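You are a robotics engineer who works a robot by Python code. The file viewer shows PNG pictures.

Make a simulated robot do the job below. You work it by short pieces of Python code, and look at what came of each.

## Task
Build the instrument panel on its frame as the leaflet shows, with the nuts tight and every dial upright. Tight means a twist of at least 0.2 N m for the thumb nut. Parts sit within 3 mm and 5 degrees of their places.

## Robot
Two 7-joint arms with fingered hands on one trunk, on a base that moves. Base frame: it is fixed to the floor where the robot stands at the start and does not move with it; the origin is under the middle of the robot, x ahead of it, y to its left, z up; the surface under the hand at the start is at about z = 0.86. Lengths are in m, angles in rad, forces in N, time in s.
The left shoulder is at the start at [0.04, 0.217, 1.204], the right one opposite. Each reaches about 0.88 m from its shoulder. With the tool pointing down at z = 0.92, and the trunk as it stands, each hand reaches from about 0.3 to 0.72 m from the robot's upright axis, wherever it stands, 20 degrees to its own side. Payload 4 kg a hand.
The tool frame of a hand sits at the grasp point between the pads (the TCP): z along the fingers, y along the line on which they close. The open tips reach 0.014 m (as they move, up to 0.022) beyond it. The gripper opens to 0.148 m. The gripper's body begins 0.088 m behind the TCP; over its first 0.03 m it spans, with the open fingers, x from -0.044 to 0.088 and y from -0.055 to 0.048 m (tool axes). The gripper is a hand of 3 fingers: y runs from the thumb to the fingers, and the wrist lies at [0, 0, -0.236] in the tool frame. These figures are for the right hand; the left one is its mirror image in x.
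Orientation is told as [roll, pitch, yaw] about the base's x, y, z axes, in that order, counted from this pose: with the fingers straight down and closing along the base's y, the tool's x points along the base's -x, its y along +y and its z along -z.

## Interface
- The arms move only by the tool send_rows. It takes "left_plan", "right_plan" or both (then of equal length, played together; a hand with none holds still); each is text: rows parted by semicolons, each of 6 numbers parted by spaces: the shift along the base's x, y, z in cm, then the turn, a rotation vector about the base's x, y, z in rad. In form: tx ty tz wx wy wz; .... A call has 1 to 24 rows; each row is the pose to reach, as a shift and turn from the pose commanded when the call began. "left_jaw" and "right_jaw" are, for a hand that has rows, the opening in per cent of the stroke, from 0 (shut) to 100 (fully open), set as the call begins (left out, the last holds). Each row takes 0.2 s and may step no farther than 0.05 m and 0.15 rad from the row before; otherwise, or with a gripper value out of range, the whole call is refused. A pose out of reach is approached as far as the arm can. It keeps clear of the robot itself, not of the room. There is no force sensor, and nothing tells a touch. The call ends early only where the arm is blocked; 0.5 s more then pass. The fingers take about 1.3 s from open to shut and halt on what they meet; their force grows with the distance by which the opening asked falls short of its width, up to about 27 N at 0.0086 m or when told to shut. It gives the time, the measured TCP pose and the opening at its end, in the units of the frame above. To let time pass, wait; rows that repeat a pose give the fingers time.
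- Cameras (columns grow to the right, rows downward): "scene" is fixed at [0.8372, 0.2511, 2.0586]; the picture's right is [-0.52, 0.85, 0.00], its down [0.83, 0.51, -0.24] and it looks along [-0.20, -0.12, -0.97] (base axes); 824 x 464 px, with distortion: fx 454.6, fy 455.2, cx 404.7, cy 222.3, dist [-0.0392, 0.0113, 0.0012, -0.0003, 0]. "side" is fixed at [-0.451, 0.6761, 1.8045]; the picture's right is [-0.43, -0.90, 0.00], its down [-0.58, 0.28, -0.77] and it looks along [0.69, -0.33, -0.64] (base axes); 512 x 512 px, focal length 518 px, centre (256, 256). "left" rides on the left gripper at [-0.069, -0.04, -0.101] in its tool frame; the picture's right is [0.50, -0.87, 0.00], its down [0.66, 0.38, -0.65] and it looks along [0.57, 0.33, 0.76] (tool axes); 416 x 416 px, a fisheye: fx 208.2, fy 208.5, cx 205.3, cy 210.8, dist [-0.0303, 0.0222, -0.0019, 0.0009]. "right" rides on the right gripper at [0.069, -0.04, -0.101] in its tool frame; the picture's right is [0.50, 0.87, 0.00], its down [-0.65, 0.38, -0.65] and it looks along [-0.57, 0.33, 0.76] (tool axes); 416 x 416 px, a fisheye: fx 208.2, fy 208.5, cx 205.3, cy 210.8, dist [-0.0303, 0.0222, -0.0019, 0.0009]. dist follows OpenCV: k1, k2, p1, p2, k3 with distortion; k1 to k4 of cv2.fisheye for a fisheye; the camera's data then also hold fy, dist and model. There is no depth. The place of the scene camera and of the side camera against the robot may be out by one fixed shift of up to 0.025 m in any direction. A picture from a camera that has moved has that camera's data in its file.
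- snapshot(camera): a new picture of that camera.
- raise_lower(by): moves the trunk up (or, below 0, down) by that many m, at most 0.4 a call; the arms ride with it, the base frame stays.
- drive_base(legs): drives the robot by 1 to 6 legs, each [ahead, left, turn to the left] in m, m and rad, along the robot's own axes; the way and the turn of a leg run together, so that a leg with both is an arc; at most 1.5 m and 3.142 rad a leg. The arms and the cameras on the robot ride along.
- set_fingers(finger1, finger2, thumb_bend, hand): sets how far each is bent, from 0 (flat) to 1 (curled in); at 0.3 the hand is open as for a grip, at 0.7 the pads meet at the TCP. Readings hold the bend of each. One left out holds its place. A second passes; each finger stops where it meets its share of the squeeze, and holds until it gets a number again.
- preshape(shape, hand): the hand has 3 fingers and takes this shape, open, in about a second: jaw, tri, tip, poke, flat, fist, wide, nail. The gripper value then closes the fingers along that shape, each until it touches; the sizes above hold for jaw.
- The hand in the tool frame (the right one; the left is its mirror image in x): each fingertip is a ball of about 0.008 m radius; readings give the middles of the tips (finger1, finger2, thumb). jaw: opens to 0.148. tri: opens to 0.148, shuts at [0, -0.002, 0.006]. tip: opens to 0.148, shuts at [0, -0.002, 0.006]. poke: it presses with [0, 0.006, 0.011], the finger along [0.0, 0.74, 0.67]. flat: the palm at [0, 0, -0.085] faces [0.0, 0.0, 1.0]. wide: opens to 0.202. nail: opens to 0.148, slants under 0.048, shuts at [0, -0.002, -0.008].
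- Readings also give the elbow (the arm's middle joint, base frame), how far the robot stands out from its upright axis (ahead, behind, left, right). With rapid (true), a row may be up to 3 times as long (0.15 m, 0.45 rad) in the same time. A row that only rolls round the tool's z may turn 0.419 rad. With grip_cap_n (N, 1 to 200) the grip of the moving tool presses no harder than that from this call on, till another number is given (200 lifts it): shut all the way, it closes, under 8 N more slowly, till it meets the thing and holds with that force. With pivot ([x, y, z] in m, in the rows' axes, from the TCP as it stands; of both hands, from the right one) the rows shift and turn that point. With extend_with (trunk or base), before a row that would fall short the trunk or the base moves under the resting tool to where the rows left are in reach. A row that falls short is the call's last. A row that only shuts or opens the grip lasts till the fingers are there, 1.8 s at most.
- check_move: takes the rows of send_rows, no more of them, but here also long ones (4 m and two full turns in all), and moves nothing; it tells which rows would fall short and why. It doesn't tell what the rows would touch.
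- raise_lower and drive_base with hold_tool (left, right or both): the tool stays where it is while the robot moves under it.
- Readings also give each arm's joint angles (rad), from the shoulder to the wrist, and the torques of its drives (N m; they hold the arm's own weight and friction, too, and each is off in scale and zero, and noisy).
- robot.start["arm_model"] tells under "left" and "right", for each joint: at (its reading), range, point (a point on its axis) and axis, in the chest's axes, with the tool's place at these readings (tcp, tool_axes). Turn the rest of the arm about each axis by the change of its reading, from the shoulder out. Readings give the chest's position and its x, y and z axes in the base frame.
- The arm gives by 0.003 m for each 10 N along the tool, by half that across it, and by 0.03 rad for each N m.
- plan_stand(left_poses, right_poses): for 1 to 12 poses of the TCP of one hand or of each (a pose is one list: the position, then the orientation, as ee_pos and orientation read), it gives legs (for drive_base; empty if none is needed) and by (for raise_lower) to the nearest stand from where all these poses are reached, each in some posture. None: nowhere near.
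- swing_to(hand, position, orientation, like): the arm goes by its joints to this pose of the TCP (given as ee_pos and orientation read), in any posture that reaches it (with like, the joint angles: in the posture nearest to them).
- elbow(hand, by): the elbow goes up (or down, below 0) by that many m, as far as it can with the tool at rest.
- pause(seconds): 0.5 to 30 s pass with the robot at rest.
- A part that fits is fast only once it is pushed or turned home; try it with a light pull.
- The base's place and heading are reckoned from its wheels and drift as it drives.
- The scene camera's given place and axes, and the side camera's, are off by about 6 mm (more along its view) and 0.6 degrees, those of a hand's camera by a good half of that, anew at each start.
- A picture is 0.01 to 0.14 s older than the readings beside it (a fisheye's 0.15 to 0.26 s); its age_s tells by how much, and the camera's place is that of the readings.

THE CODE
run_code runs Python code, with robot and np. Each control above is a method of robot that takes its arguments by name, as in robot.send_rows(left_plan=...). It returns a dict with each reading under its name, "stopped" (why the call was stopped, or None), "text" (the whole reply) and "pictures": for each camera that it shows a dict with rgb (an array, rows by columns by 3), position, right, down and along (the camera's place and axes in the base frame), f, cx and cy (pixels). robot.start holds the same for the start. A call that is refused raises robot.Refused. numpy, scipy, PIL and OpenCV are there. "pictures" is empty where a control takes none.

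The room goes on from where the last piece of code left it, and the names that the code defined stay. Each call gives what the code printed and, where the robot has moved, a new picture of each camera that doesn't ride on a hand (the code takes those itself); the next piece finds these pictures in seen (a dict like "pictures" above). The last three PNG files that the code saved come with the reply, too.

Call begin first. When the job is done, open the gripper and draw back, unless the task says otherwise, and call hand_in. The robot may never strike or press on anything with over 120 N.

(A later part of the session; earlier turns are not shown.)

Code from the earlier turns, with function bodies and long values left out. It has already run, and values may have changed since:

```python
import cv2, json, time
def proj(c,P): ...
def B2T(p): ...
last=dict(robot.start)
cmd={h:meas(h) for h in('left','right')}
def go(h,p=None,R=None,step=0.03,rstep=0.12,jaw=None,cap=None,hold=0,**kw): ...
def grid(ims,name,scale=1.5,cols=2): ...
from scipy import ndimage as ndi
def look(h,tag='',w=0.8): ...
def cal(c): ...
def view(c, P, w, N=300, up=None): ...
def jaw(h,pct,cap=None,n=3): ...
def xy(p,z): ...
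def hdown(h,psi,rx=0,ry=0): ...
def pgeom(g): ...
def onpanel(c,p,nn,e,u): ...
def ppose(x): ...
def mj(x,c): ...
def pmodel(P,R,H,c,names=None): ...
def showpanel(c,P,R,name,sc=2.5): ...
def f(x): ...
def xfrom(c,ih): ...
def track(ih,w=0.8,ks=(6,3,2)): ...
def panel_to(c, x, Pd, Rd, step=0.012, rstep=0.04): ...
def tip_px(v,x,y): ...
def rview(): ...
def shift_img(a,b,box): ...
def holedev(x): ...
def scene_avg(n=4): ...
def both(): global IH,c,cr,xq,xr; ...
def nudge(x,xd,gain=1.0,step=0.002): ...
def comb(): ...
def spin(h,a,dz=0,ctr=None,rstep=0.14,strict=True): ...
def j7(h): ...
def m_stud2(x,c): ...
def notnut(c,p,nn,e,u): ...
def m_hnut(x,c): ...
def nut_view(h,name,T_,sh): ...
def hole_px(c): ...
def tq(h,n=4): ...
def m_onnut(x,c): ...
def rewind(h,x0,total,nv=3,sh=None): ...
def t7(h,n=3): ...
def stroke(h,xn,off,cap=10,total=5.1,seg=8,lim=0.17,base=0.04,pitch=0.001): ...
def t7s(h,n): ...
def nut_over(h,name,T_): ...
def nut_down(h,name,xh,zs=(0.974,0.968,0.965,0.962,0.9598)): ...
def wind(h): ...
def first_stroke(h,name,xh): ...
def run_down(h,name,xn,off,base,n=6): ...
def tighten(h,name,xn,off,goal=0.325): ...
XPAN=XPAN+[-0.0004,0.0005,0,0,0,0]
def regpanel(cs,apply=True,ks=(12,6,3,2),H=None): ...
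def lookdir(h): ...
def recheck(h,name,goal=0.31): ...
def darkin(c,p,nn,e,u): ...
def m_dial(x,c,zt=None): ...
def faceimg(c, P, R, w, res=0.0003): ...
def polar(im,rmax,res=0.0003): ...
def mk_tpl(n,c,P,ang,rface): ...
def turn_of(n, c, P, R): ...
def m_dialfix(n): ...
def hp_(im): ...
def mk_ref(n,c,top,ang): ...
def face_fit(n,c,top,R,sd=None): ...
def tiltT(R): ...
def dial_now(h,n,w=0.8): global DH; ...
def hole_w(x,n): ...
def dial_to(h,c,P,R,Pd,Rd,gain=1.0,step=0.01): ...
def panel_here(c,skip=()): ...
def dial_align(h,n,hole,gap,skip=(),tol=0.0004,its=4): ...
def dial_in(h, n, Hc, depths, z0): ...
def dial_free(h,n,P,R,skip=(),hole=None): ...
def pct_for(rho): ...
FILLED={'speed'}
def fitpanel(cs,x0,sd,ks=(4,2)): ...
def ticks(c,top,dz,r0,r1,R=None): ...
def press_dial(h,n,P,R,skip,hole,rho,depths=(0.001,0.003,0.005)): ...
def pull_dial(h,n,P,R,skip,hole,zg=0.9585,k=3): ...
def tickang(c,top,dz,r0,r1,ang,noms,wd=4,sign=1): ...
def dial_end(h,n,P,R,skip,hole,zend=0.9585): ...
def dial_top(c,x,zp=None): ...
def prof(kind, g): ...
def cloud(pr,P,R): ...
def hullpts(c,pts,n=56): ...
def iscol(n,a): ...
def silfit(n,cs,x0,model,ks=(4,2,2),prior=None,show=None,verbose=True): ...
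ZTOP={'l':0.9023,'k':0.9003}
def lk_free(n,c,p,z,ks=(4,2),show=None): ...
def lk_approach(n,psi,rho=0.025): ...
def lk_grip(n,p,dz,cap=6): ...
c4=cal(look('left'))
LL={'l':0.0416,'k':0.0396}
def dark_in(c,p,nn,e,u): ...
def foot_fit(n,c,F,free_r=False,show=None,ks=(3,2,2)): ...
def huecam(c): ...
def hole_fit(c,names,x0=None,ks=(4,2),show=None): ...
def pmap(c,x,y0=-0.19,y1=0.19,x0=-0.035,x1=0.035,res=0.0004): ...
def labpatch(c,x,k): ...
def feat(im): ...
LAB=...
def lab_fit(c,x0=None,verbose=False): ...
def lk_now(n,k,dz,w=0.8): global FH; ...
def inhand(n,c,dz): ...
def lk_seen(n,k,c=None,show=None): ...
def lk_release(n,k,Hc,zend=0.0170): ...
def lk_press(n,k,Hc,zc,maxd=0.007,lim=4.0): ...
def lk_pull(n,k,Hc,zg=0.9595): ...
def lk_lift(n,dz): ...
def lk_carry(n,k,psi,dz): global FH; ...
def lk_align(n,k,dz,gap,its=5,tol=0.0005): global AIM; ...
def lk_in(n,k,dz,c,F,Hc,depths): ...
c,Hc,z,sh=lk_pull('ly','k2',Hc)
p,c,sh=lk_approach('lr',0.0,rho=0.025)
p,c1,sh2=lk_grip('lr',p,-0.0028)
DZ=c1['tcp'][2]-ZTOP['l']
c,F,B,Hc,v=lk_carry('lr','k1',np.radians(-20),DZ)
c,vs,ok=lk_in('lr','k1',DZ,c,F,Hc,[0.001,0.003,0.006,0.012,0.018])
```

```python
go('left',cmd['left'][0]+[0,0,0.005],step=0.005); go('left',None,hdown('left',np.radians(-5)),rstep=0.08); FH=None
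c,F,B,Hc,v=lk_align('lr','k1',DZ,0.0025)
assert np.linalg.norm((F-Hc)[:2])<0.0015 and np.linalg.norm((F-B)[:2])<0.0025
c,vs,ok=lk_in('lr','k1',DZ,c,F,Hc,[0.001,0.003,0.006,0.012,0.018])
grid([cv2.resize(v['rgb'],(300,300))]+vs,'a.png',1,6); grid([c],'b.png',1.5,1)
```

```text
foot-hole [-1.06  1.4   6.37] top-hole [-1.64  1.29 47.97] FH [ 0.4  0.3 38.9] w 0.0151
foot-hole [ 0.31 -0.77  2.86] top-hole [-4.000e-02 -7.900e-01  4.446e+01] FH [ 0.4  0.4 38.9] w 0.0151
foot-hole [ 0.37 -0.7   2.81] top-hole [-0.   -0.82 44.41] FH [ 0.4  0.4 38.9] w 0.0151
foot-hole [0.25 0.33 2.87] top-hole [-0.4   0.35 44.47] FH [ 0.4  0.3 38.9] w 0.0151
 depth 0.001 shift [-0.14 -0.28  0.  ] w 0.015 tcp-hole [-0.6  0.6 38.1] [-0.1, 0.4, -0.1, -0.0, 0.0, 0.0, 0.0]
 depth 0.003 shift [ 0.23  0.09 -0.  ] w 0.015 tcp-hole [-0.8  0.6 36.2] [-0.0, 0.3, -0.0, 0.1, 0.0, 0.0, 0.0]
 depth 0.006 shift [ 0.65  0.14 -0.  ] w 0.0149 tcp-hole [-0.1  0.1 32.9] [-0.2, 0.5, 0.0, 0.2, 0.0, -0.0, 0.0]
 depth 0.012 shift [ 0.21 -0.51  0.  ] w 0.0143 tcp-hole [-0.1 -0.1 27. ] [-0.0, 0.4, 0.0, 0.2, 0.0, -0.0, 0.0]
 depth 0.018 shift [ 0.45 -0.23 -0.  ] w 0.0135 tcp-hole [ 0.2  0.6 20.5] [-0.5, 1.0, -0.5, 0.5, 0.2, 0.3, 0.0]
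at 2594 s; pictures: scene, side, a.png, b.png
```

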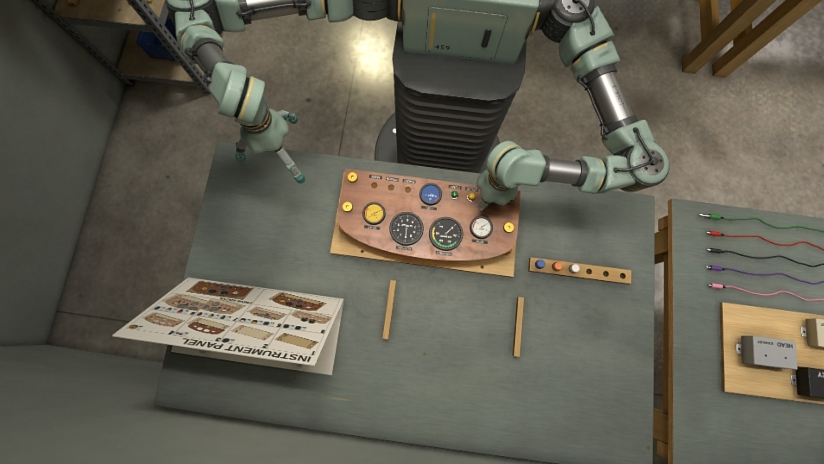

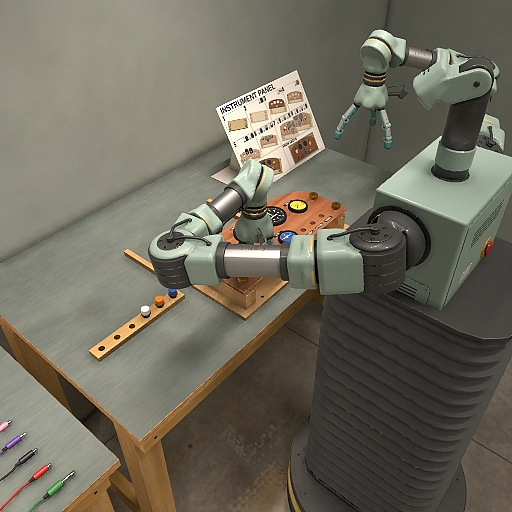

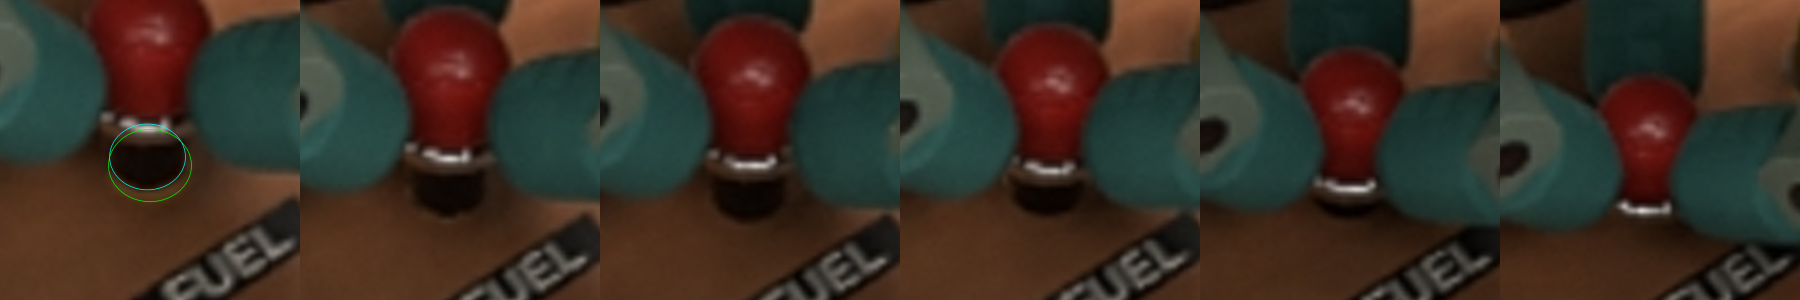

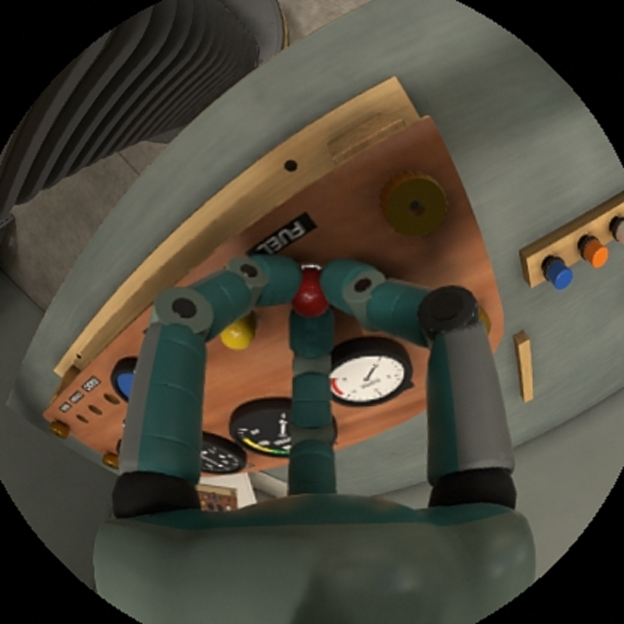

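```python
def lab_fit(c,x0=None,verbose=False):
    x=np.array(XPAN if x0 is None else x0,float); Mk={}
    for k in LAB:
        im,Q=labpatch(c,x,k); uv=proj(c,Q); rr=np.hypot(uv[...,0]-c['cx'],uv[...,1]-c['cy'])
        teal=ndi.binary_dilation(im[...,1]>im[...,0]*1.2+2,iterations=9); m=~teal; m[:4]=m[-4:]=False; m[:,:4]=m[:,-4:]=False
        if rr.max()<200 and teal.mean()<0.5 and np.linalg.norm(Q.mean((0,1))-c['position'])<0.21: Mk[k]=m
    use=list(Mk)
    if not use: print('no label in view'); return x
    def res(x,ks):
        r=[]
        for k in ks:
            f=feat(labpatch(c,x,k)[0])[Mk[k]]; t=LAB[k][Mk[k]]; r.append((f*(t.std()/f.std())-t).ravel()/t.std())
        return np.concatenate(r)
    sd=np.array([.003,.003,.0008,.003,.003,.004]); hh=np.array([2e-4]*3+[2e-3]*3)
    for rnd in range(2):
        for it in range(10):
            r=res(x,use); J=np.stack([(res(x+np.eye(6)[i]*hh[i],use)-res(x-np.eye(6)[i]*hh[i],use))/(2*hh[i]) for i in range(6)],1); w=0.12
            dx=-np.linalg.lstsq(np.vstack([J*w,np.diag(1/sd)]),np.r_[r*w,(x-XPAN)/sd],rcond=None)[0]; x+=dx
            if np.abs(dx/hh).max()<0.05: break
        q={k:1-0.5*(res(x,[k])**2).mean() for k in use}; good=[k for k in use if q[k]>0.75]
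        if len(good)==len(use) or not good: break
        use=good
    if verbose: print({k:round(float(v),2) for k,v in q.items()},((x-XPAN)*1e3).round(1))
    if not good: print('no label fits'); return np.array(XPAN)
    return x
lab_fit(c,verbose=True); lab_fit(c4,verbose=True)
c,Hc,z,sh=lk_release('lr','k1',Hc); assert z<0.0215
c,Hc,z=lk_press('lr','k1',Hc,0.9425+0.018+0.0122,lim=3.2)
c,Hc,z,sh=lk_pull('lr','k1',Hc); FILLED.add('k1')
grid([cv2.resize(sh[0]['rgb'],(600,600)),cv2.resize(c['rgb'],(600,600))],'a.png',1,2)
```

```text
{'k1': 0.97} [-0.2  0.4 -0.2 -0.2 -0.  -0. ]
{'k1': 0.99, 'k2': 0.98, 'k3': 0.97} [ 0.9  0.5  0.1  0.1 -0.1 -0.6]
lr top over panel 17.4 mm, aside -0.1 mm
 press -0.001 [ 0.3 -0.4  1. ] 0.0031 [-0.1 -0.1  0.   0.   0.   0.   0. ]
 press 0.001 [0.6 1.  0.9] 0.0042 [-0.2  0.2 -0.1 -0.  -0.1 -0.   0. ]
 press 0.003 [0.5 0.6 1.3] 0.0016 [-1.5  0.2 -1.2 -0.4 -0.3 -0.1 -0. ]
 press 0.005 [ 1.  -1.   2.6] 0.0029 [-2.6  0.8 -2.3 -0.5 -0.2  0.1 -0. ]
 press 0.007 [ 0.9 -1.4  4.1] 0.0034 [-3.8  0.6 -3.1 -0.8 -0.4  0.   0. ]
lr top over panel 18.2 mm, aside -0.3 mm
lr top over panel 19.6 mm, aside 0.4 mm
lr top over panel 19.9 mm, aside 0.5 mm
 pull 0.9601 0.0136 [ 1.6  0.5  1.   0.2 -0.   0.   0. ]
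lr top over panel 23.5 mm, aside 0.4 mm
 pull 0.9617 0.0133 [-0.2  0.4 -0.2  0.   0.1  0.1  0. ]
lr top over panel 19.5 mm, aside -0.1 mm
held False
at 2636 s; pictures: scene, side, a.png
```

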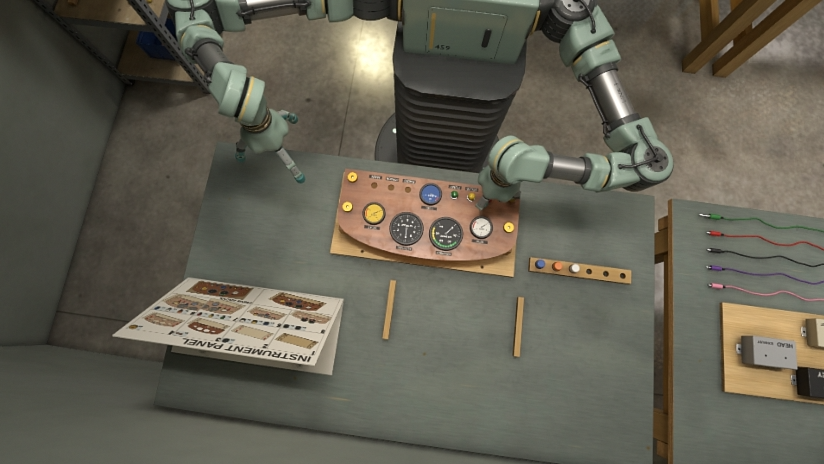

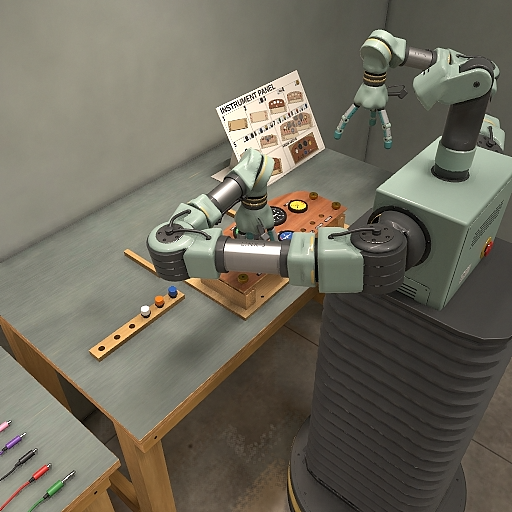

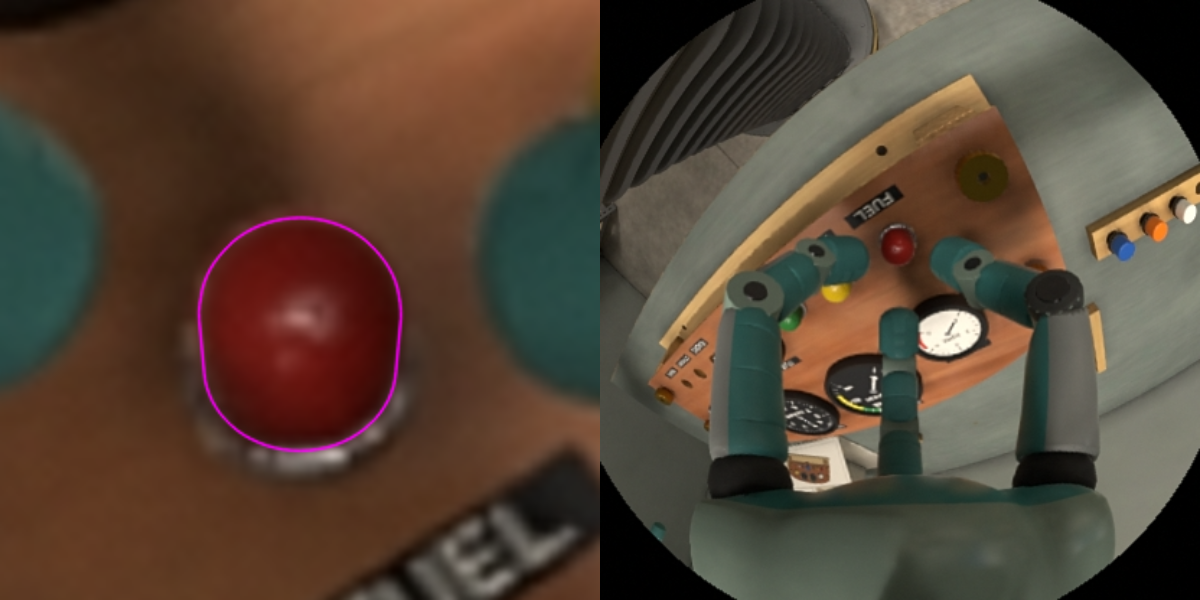

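```python
def lk_pull(n,k,Hc,zg=0.9595,lim=0.7):
    h='left'; go(h,xy(Hc,zg),step=0.005); tf=tq(h,2); jaw(h,0,cap=4,n=4); t0=tq(h,2); c,_,z0=lk_seen(n,k); held=True; print(' gripped',(t0-tf).round(1))
    for i in range(4):
        go(h,cmd[h][0]+[0,0,0.0006],step=0.0012); t=tq(h,2); c,_,z=lk_seen(n,k); print(' pull',round(c['tcp'][2],4),last['left_width'],(t-tf).round(1))
        if z>z0+0.0015: held=False; break
        if t[0]-tf[0]>lim: break
    jaw(h,pct_for(0.024),n=4); go(h,cmd[h][0]+[0,0,0.012],step=0.003); go(h,xy(Hc,0.99),step=0.006)
    sh=[]; c,Hc,z=lk_seen(n,k,show=sh); print('held',held); return c,Hc,z,sh
c,Hc,z=lk_press('lr','k1',Hc,0.9425+0.018+0.0112,lim=3.6,maxd=0.009)
c,Hc,z,sh=lk_pull('lr','k1',Hc)
grid([cv2.resize(sh[0]['rgb'],(600,600)),cv2.resize(c['rgb'],(600,600))],'a.png',1,2)
```

```text
press -0.001 [0.7 1.8 1. ] 0.0034 [-1.3  0.3 -1.1  0.   0.1  0.1  0. ]
 press 0.001 [-0.6  1.2  1.9] 0.003 [-1.9 -0.  -1.5 -0.1  0.   0.  -0. ]
 press 0.003 [-0.2  1.1  3.8] 0.0031 [-3.  -0.1 -2.2 -0.2  0.   0.  -0. ]
 press 0.005 [0.1 0.9 5.9] 0.0025 [-4.5 -0.2 -3.4 -0.4 -0.1 -0.2 -0. ]
lr top over panel 18.4 mm, aside 0.0 mm
lr top over panel 19.3 mm, aside 0.5 mm
 gripped [-0.3 -0.5  0.  -0.1 -0.1 -0.2  0. ]
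lr top over panel 19.3 mm, aside 0.4 mm
 pull 0.9597 0.0135 [-0.3 -0.7  0.2 -0.  -0.1 -0.3  0. ]
lr top over panel 19.7 mm, aside 0.4 mm
 pull 0.9602 0.0129 [ 0.3 -1.3  0.8  0.1 -0.  -0.4  0. ]
lr top over panel 19.9 mm, aside 0.4 mm
 pull 0.9609 0.0128 [ 0.6 -0.4  0.9  0.1 -0.1 -0.2  0. ]
lr top over panel 19.6 mm, aside 0.6 mm
 pull 0.9617 0.0122 [ 1.4 -0.9  1.5  0.1 -0.1 -0.3  0. ]
lr top over panel 18.7 mm, aside -0.2 mm
held True
at 2672 s; pictures: scene, side, a.png
```

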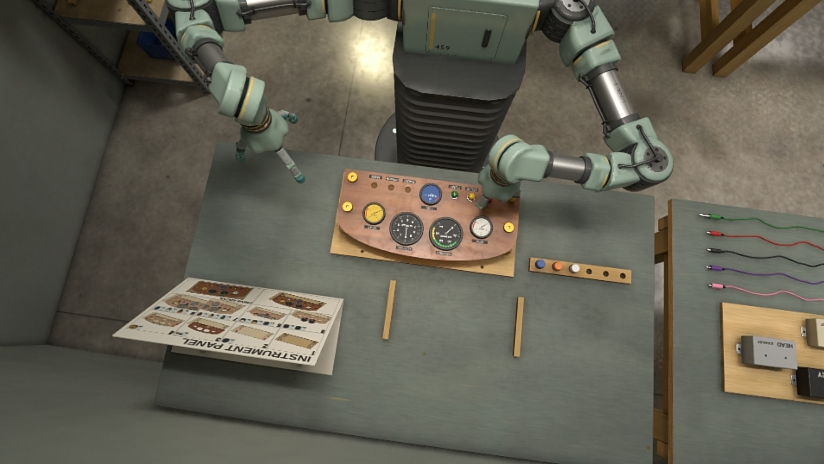

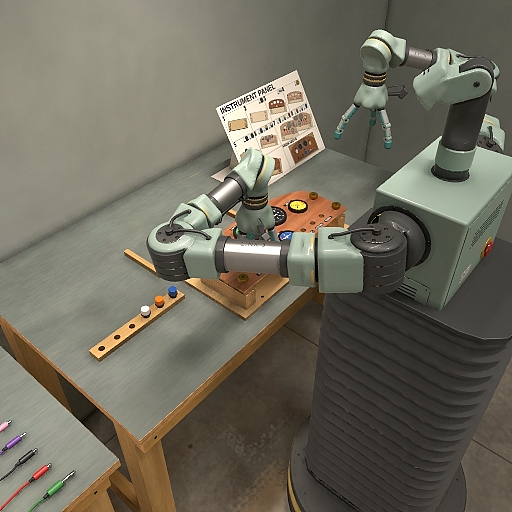

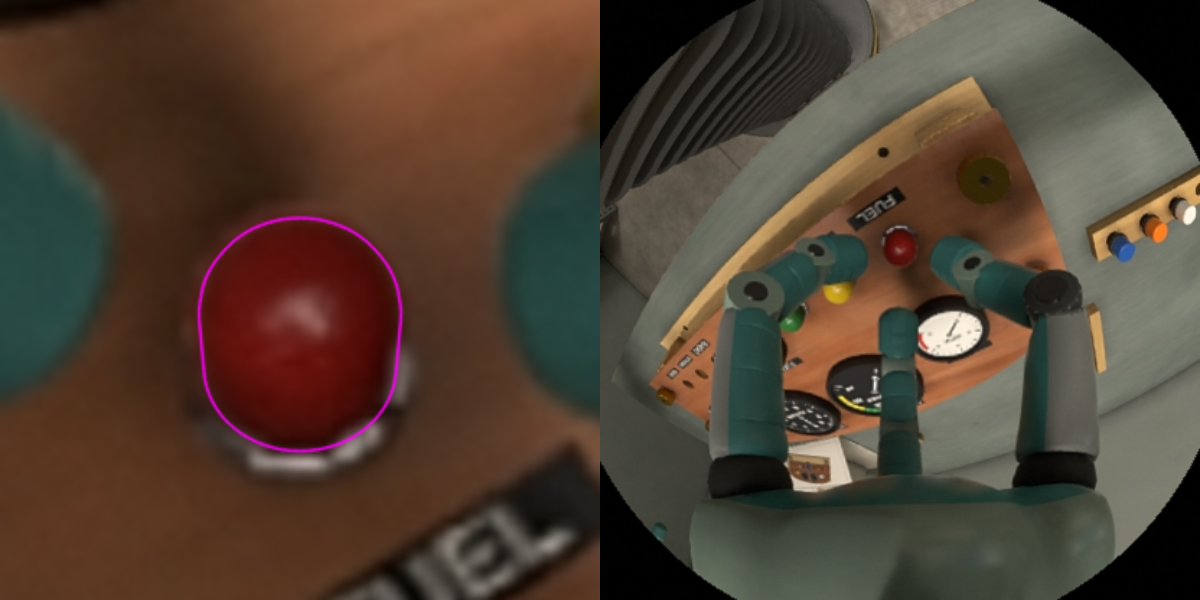

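```python
for n,k in (('lr','k1'),('ly','k2'),('lg','k3')):
    Hc,HR=hole_w(XPAN,k); go('left',xy(Hc,0.995),hdown('left',0.0),step=0.015); c,Hc,z=lk_seen(n,k)
    lk_press(n,k,Hc,0.9425+0.018+0.0102,lim=3.0,maxd=0.007)
go('left',xy(cmd['left'][0],1.02))
p,c,sh=lk_approach('ko',np.radians(30),rho=0.0245)
grid([cv2.resize(sh[-1]['rgb'],(600,600)),view(c,xy(p,0.895),0.14,600),cv2.resize(c['rgb'],(600,600))],'a.png',1,3)
```

```text
lr top over panel 18.1 mm, aside 0.1 mm
 press -0.001 [ 0.9 -0.5 -0.3] 0.0036 [-0.7 -0.  -0.6 -0.   0.   0.1  0. ]
 press 0.001 [ 0.5 -0.9  1.4] 0.0036 [-1.8 -0.  -1.5 -0.4  0.1  0.1 -0. ]
 press 0.003 [ 0.7 -0.9  3.8] 0.0027 [-3.2  0.2 -2.5 -0.4 -0.  -0.   0. ]
lr top over panel 18.2 mm, aside -0.2 mm
ly top over panel 20.2 mm, aside 0.1 mm
 press -0.001 [ 0.5 -0.3  2.2] 0.0032 [-0.9 -0.6 -0.7 -0.1  0.   0.   0. ]
 press 0.001 [ 0.4 -0.1  2.4] 0.0014 [-0.7 -0.4 -0.6  0.   0.  -0.  -0. ]
 press 0.003 [ 2.5 -1.   3.3] 0.0044 [-2.1 -0.6 -1.6  0.2  0.3  0.1  0. ]
 press 0.005 [ 2.1 -0.9  5. ] 0.0052 [-3.5  0.5 -2.7 -0.6 -0.2 -0.1 -0. ]
ly top over panel 19.9 mm, aside 0.2 mm
lg top over panel 18.5 mm, aside -0.0 mm
 press -0.001 [-0.3 -1.3  1. ] 0.0038 [-0.2  0.1 -0.3 -0.   0.   0.   0. ]
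 press 0.001 [0.6 0.8 3.1] 0.0014 [-1.5  0.4 -1.5  0.   0.2  0.2 -0. ]
 press 0.003 [ 1.4 -1.   3.4] 0.0038 [-2.5  0.2 -2.1 -0.4 -0.1 -0.1  0. ]
 press 0.005 [ 0.9 -0.   5.2] 0.006 [-3.8  0.9 -2.9 -0.6 -0.2 -0.1  0. ]
lg top over panel 18.4 mm, aside 0.0 mm
0.9403 [0.6376 0.2531] [ 0.4  0.9 -0. ]
0.9203 [0.6375 0.2532] [ 0.2  0.  -0.2]
at 2732 s; pictures: scene, side, a.png
```

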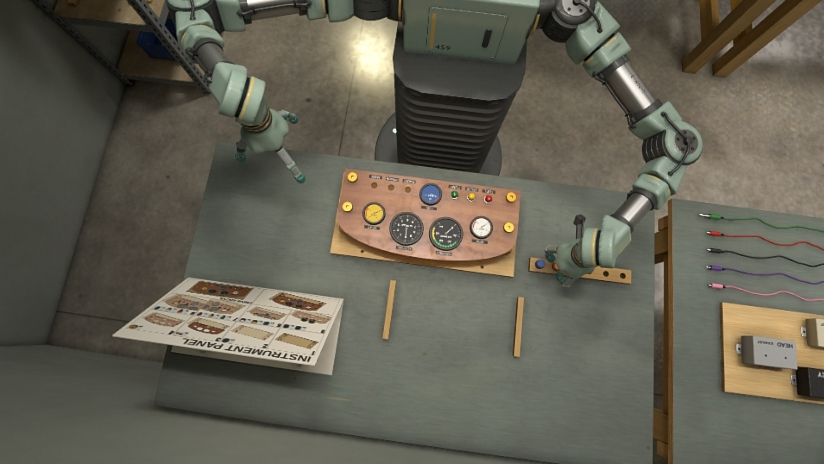

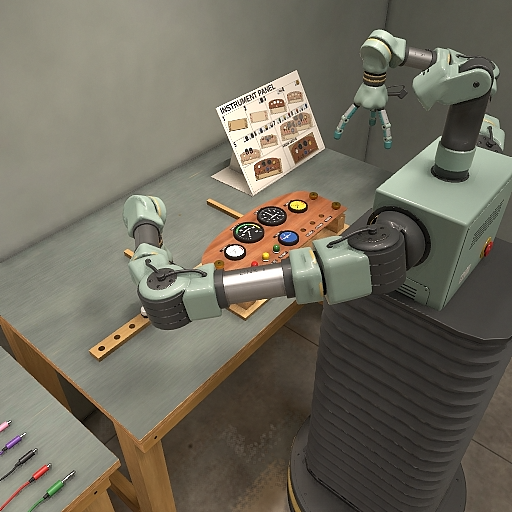

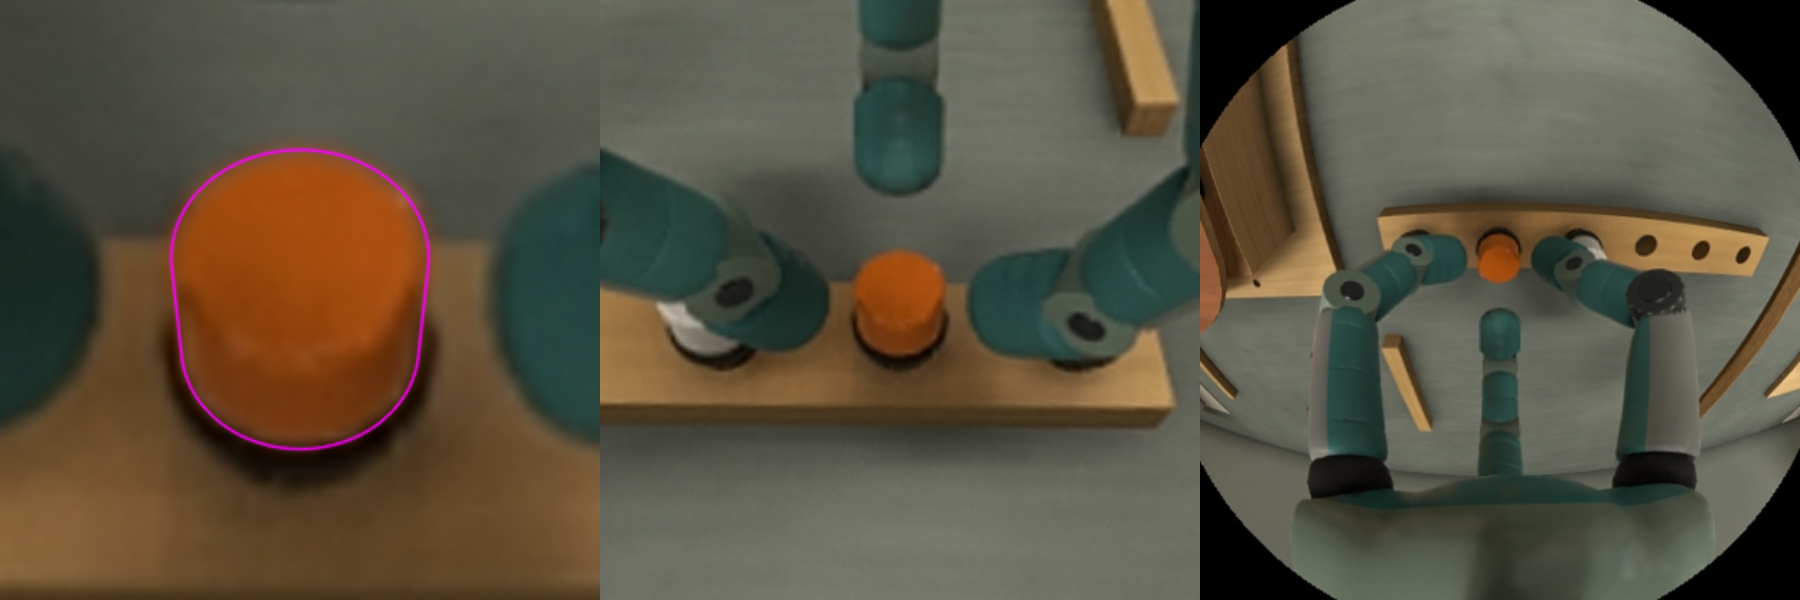

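```python
p,c1,sh2=lk_grip('ko',p,-0.0008); DZ=c1['tcp'][2]-ZTOP['k']; print(DZ)
c3=lk_lift('ko',DZ)
sh=[]; F,r=foot_fit('ko',c3,c3['tcp']+c3['R']@[0,0,LL['k']+DZ],True,sh); print(r,c3['R'].T@(F-c3['tcp'])*1e3,inhand('ko',c3,DZ)*1e3)
c,F,B,Hc,v=lk_carry('ko','k6',0.0,DZ)
grid([cv2.resize(sh[0]['rgb'],(600,600)),v,cv2.resize(c['rgb'],(600,600))],'a.png',1,3)
```

```text
off [-0.7  0.5  0.8]
off [-0.3 -0.1 -0.5]
grip 0.0203 [-0.7  0.3  0.3] (array([-0.00193915, -0.00072344]), np.float64(0.016503029771284088), np.float64(0.004966666666666667))
-0.00031240226233630874
lift shift [ 0.02  0.02 -0.  ] [-0.1 -0.2 -0.1  0.   0.   0.1 -0. ] 0.0203
[-0.0007 -0.     -0.    ] 0.0189
fit n 30 med 0.08 inl 1.0
0.00782422985984735 [ 1.008323    0.3512809  39.28809522] [-1.14452015 -0.62373545 -0.31269116]
2.51
foot-hole [-0.07 -0.61 13.39] top-hole [-0.63 -0.11 52.99] FH [-0.   0.1 39.3] w 0.019
foot-hole [0.63 0.15 2.5 ] top-hole [-0.09  0.4  42.1 ] FH [ 0.1 -0.1 39.3] w 0.019
foot-hole [-0.4   0.74  2.04] top-hole [-1.02  1.03 41.64] FH [-0.  -0.  39.3] w 0.019
foot-hole [-0.45  0.62  2.1 ] top-hole [-1.04  0.95 41.7 ] FH [-0.   0.  39.3] w 0.019
foot-hole [0.51 0.26 1.98] top-hole [-0.1   0.6  41.58] FH [-0.   0.  39.3] w 0.019
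at 2759 s; pictures: scene, side, a.png
```

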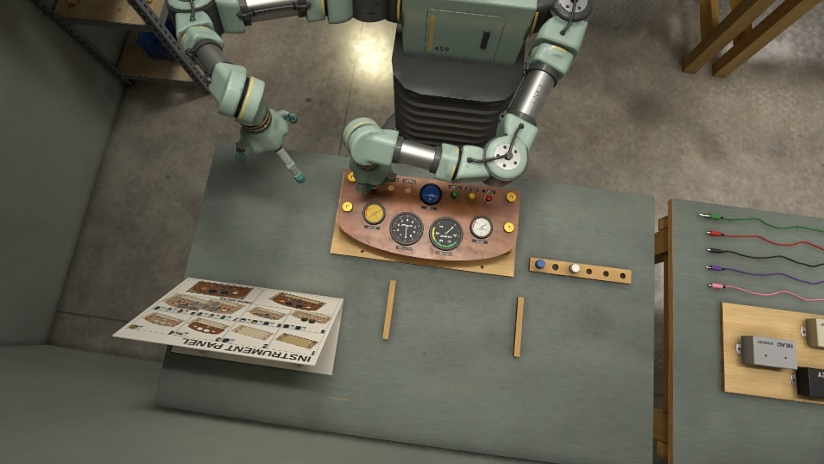

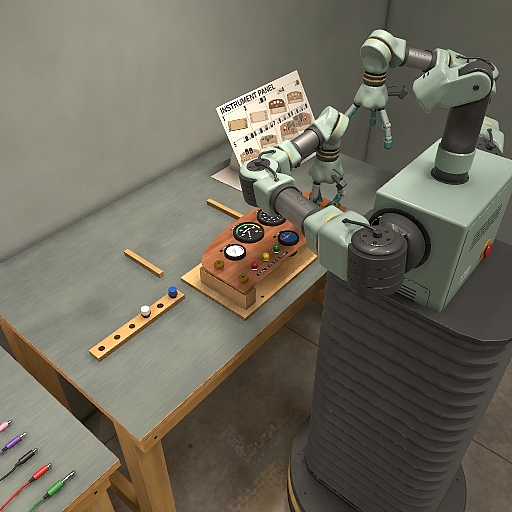

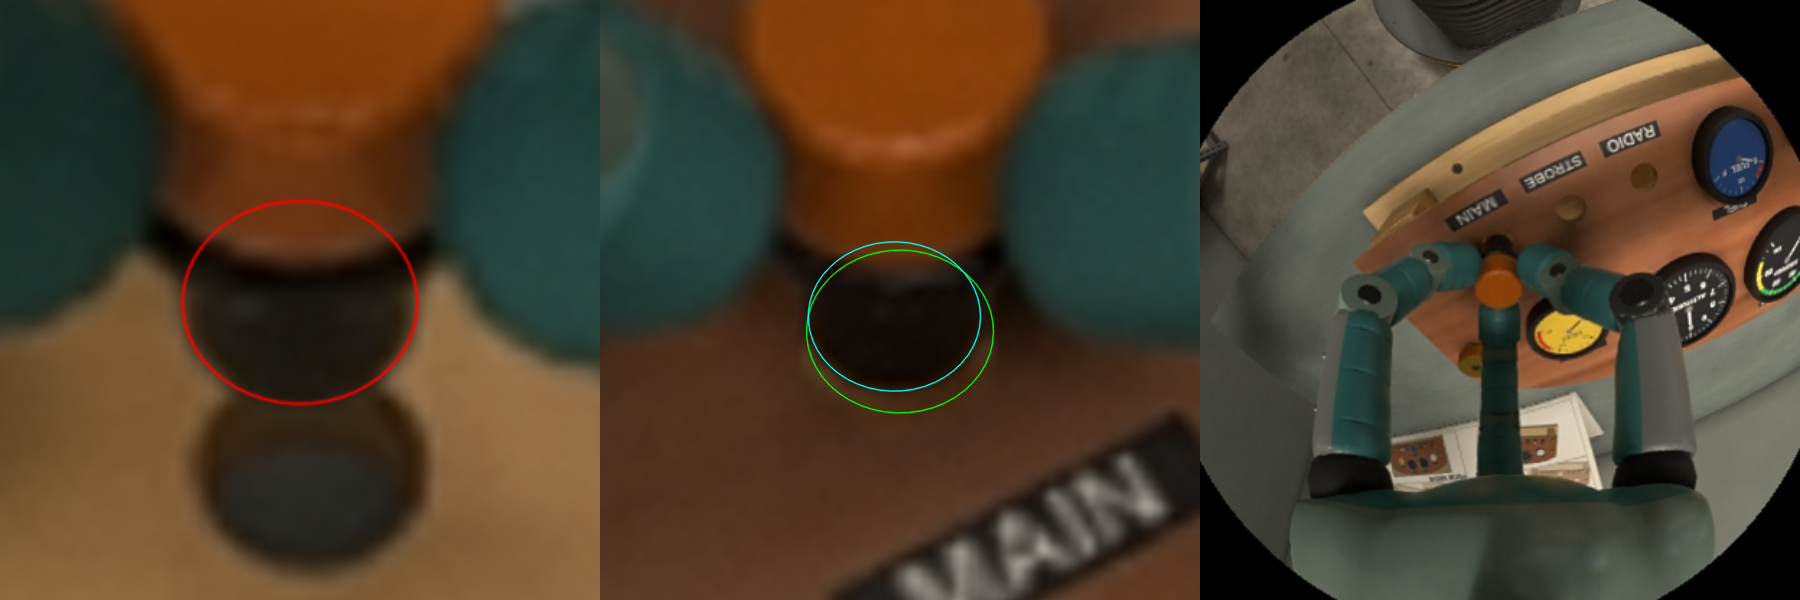

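```python
c,vs,ok=lk_in('ko','k6',DZ,c,F,Hc,[0.001,0.003,0.006,0.012,0.018])
grid(vs,'a.png',1.1,5); print(last['chest position'],last['trunk travel left (down, up)'])
```

```text
depth 0.001 shift [-0.17  0.23 -0.  ] w 0.0205 tcp-hole [-0.2  0.2 37.9] [0.0, -0.0, -0.0, 0.1, -0.0, 0.0, 0.0]
 depth 0.003 shift [-0.2   0.06  0.  ] w 0.0197 tcp-hole [-1.  -0.6 36.3] [0.0, -0.1, -0.0, 0.0, -0.0, -0.0, -0.0]
 depth 0.006 shift [-0.18 -0.32 -0.  ] w 0.0174 tcp-hole [-0.3 -0.1 33.1] [-0.2, -0.3, -0.0, 0.2, 0.1, 0.1, 0.0]
 depth 0.012 shift [-0.3  -0.19 -0.  ] w 0.0185 tcp-hole [-0.5 -0.  27.3] [-0.7, -0.7, -0.3, 0.3, 0.3, 0.2, -0.0]
 depth 0.018 shift [-0.41 -0.13  0.  ] w 0.0177 tcp-hole [ 0.4 -0.1 20.8] [-0.3, -0.5, -0.2, 0.4, 0.2, 0.2, -0.0]
[0.1202, -0.0211, 1.2212] [-0.391, 0.114]
at 2773 s; pictures: scene, side, a.png
```

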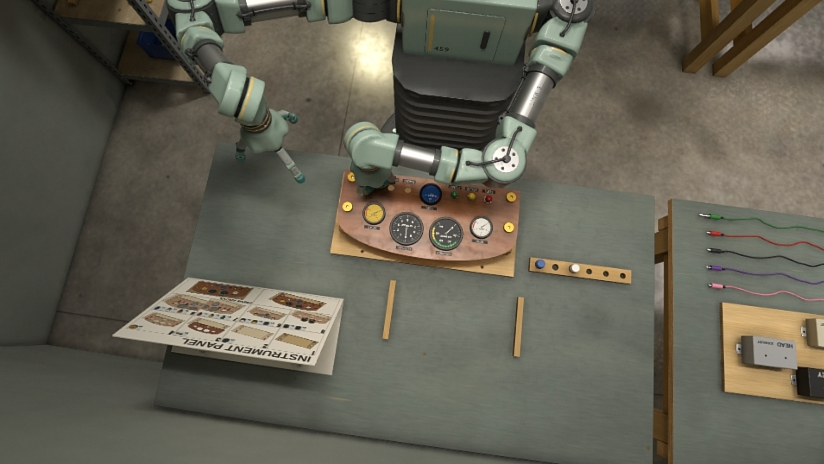

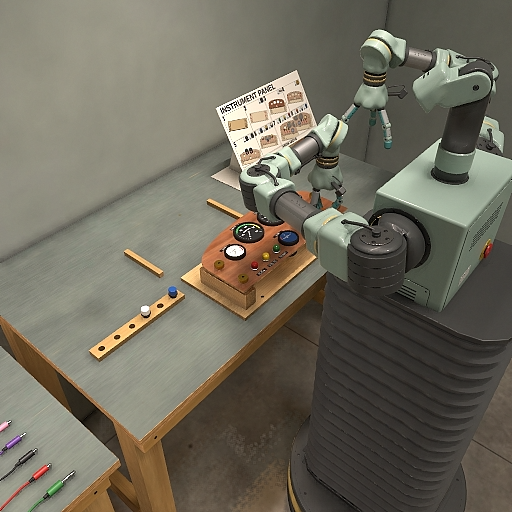

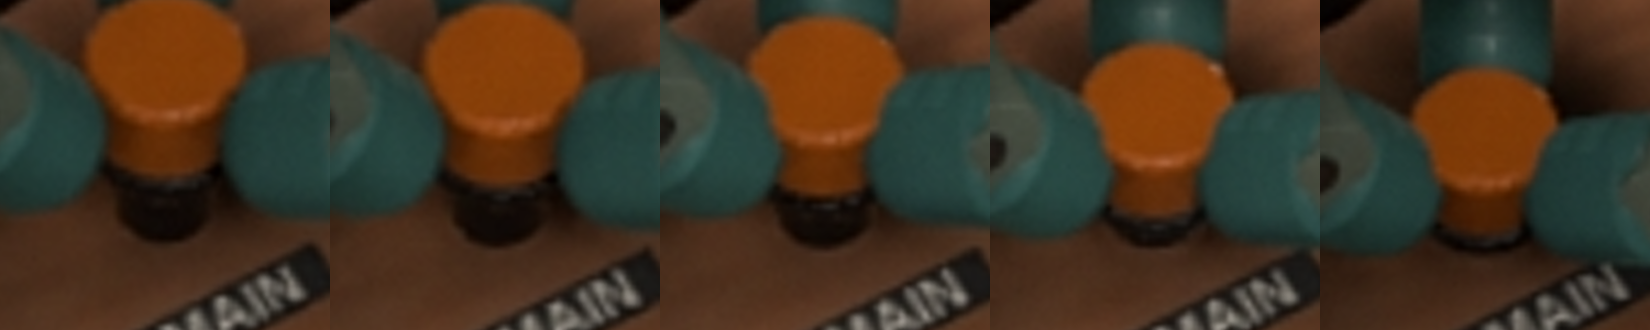

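```python
def lk_finish(n,k,Hc,lim):
    c,Hc,z,sh=lk_release(n,k,Hc,0.0175); assert z<0.0205
    c,Hc,z=lk_press(n,k,Hc,0.9425+0.017+0.0150,lim=lim,maxd=0.007)
    c,Hc,z,sh=lk_pull(n,k,Hc,zg=0.9598,lim=0.8)
    c,Hc,z=lk_press(n,k,Hc,0.9425+0.017+0.0150,lim=lim*0.9,maxd=0.007); FILLED.add(k)
    grid([cv2.resize(sh[0]['rgb'],(600,600)),cv2.resize(c['rgb'],(600,600))],'a.png',1,2)
lk_finish('ko','k6',Hc,4.2)
```

```text
ko top over panel 16.0 mm, aside 0.5 mm
 press -0.001 [0.3 1.3 1.1] 0.0029 [-0.1 -0.2 -0.1  0.   0.   0.   0. ]
 press 0.001 [-0.2  0.5  0.8] 0.0031 [-1.3  0.6 -1.1 -0.1  0.1  0.2 -0. ]
 press 0.003 [0.1 2.  1.4] 0.0034 [-3.1  0.2 -2.4 -0.   0.3  0.2 -0. ]
 press 0.005 [0.3 1.2 5.2] 0.0032 [-4.3  0.6 -3.5 -0.2  0.2  0.2  0. ]
ko top over panel 17.1 mm, aside 0.3 mm
ko top over panel 17.2 mm, aside 0.2 mm
 gripped [-0.4 -1.1  0.2  0.1  0.  -0.2 -0. ]
ko top over panel 17.2 mm, aside 0.2 mm
 pull 0.96 0.0168 [ 0.8  0.4  0.7 -0.4 -0.5 -0.5 -0. ]
ko top over panel 17.8 mm, aside 0.4 mm
held True
 press -0.001 [-0.6  0.4  1.5] 0.0031 [-0.2  0.  -0.   0.   0.   0.   0. ]
 press 0.001 [0.7 0.7 1. ] 0.0021 [-1.4  0.2 -1.4 -0.2 -0.1  0.   0. ]
 press 0.003 [-0.2 -0.6  3. ] 0.0035 [-2.8  1.  -2.3 -0.4 -0.1  0.  -0. ]
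 press 0.005 [ 0.5 -0.7  4.1] 0.0024 [-4.3  0.3 -3.5 -0.4  0.1  0.   0. ]
ko top over panel 17.5 mm, aside 0.3 mm
at 2825 s; pictures: scene, side, a.png
```

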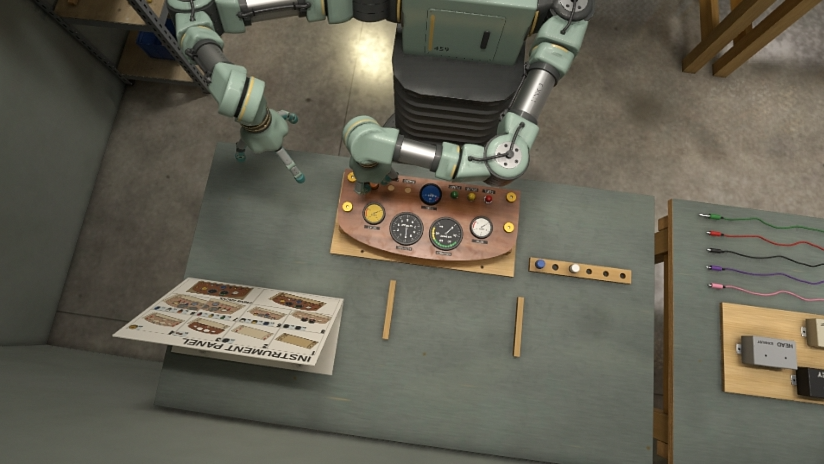

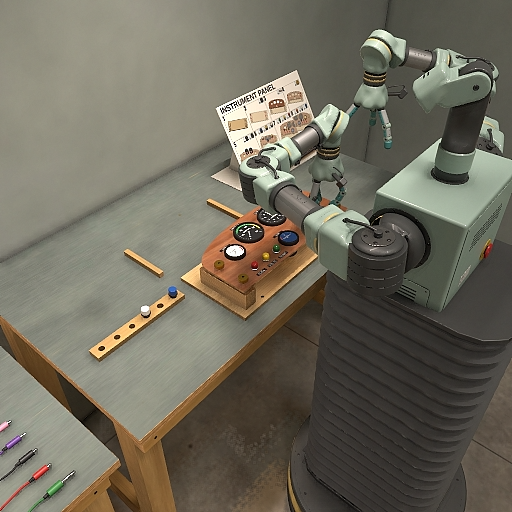

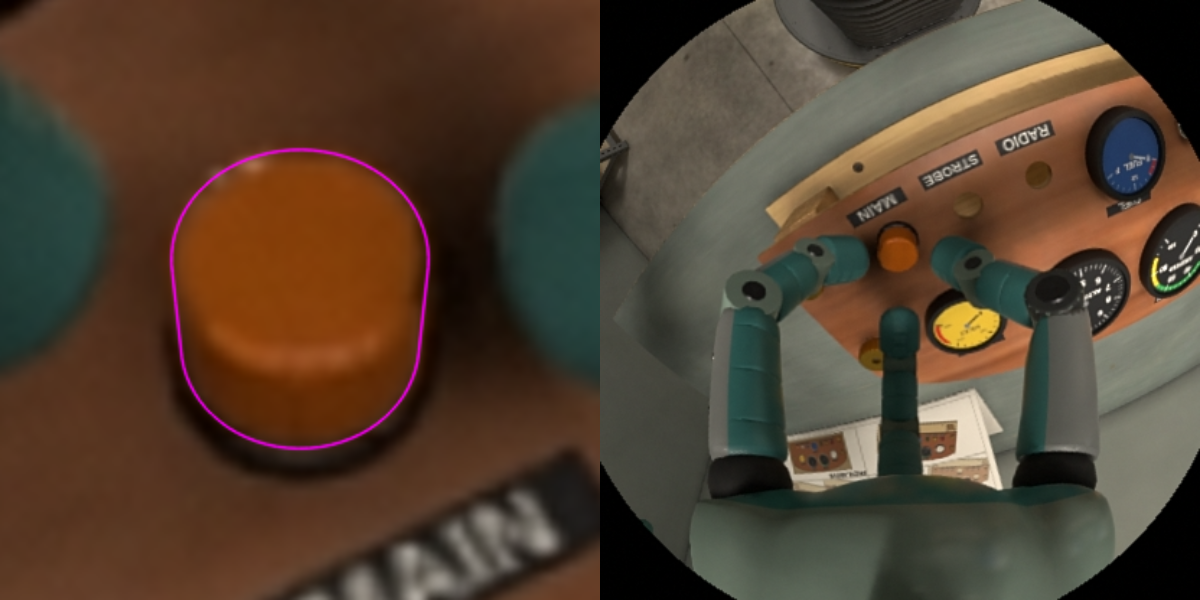

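```python
go('left',xy(cmd['left'][0],1.025))
p,c,sh=lk_approach('kw',0.0,rho=0.026)
p,c1,sh2=lk_grip('kw',p,-0.0008); DZ=c1['tcp'][2]-ZTOP['k']; print(DZ)
c3=lk_lift('kw',DZ)
c,F,B,Hc,v=lk_carry('kw','k5',0.0,DZ)
grid([cv2.resize(sh2[0]['rgb'],(600,600)),v,cv2.resize(c['rgb'],(600,600))],'b.png',1,3)
assert np.linalg.norm((F-Hc)[:2])<0.0015 and np.linalg.norm((F-B)[:2])<0.0025
c,vs,ok=lk_in('kw','k5',DZ,c,F,Hc,[0.001,0.003,0.006,0.012,0.018])
grid(vs,'a.png',1.1,5)
```

```text
0.9403 [0.637  0.2983] [1.2 0.7 0.3]
0.9203 [0.6375 0.2985] [-0.2 -0.1 -0.1]
off [0.7 0.2 0.5]
grip 0.0169 [ 0.  -0.3  1.3] (array([-7.94425013e-04, -6.16703634e-05]), np.float64(0.016489215183102056), np.float64(0.005999999999999999))
-0.0012942360177696788
lift shift [ 0.2  -0.18  0.  ] [-0.1 -0.2 -0.   0.   0.  -0.  -0. ] 0.0169
[ 0.0002 -0.0001  0.    ] 0.0169
2.553
foot-hole [-0.62  0.36 13.83] top-hole [-6.200e-01 -2.000e-02  5.343e+01] FH [ 0.2 -0.2 38.3] w 0.0167
foot-hole [ 0.6  -0.23  2.69] top-hole [ 0.64 -0.57 42.29] FH [ 0.1 -0.1 38.3] w 0.0167
foot-hole [ 0.58 -0.34  2.76] top-hole [ 0.53 -0.63 42.36] FH [ 0.1  0.1 38.3] w 0.0168
foot-hole [ 0.63 -0.16  2.74] top-hole [ 0.61 -0.53 42.34] FH [ 0.1 -0.1 38.3] w 0.0168
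foot-hole [ 0.62 -0.22  2.73] top-hole [ 0.61 -0.53 42.33] FH [ 0.1 -0.1 38.3] w 0.0168
 depth 0.001 shift [ 0.04  0.01 -0.  ] w 0.0168 tcp-hole [-0.3 -0.7 37. ] [-0.0, 0.1, -0.0, 0.1, -0.0, -0.0, -0.0]
 depth 0.003 shift [ 0.09 -0.17  0.  ] w 0.0166 tcp-hole [ 0.3 -0.5 34.8] [-0.1, -0.1, 0.0, 0.2, 0.1, 0.0, -0.0]
 depth 0.006 shift [ 0.27  0.06 -0.  ] w 0.0159 tcp-hole [ 0.1 -0.8 31.6] [-0.0, -0.4, 0.0, 0.3, 0.1, 0.0, -0.0]
 depth 0.012 shift [ 0.04  0.42 -0.  ] w 0.0161 tcp-hole [ 0.6 -0.3 25.9] [-0.2, -0.3, -0.1, 0.4, 0.2, 0.1, 0.0]
 depth 0.018 shift [ 0.06  0.55 -0.  ] w 0.0165 tcp-hole [ 0.   0.1 19.9] [-0.2, -0.5, -0.1, 0.5, 0.2, 0.1, 0.0]
at 2874 s; pictures: scene, side, b.png, a.png
```

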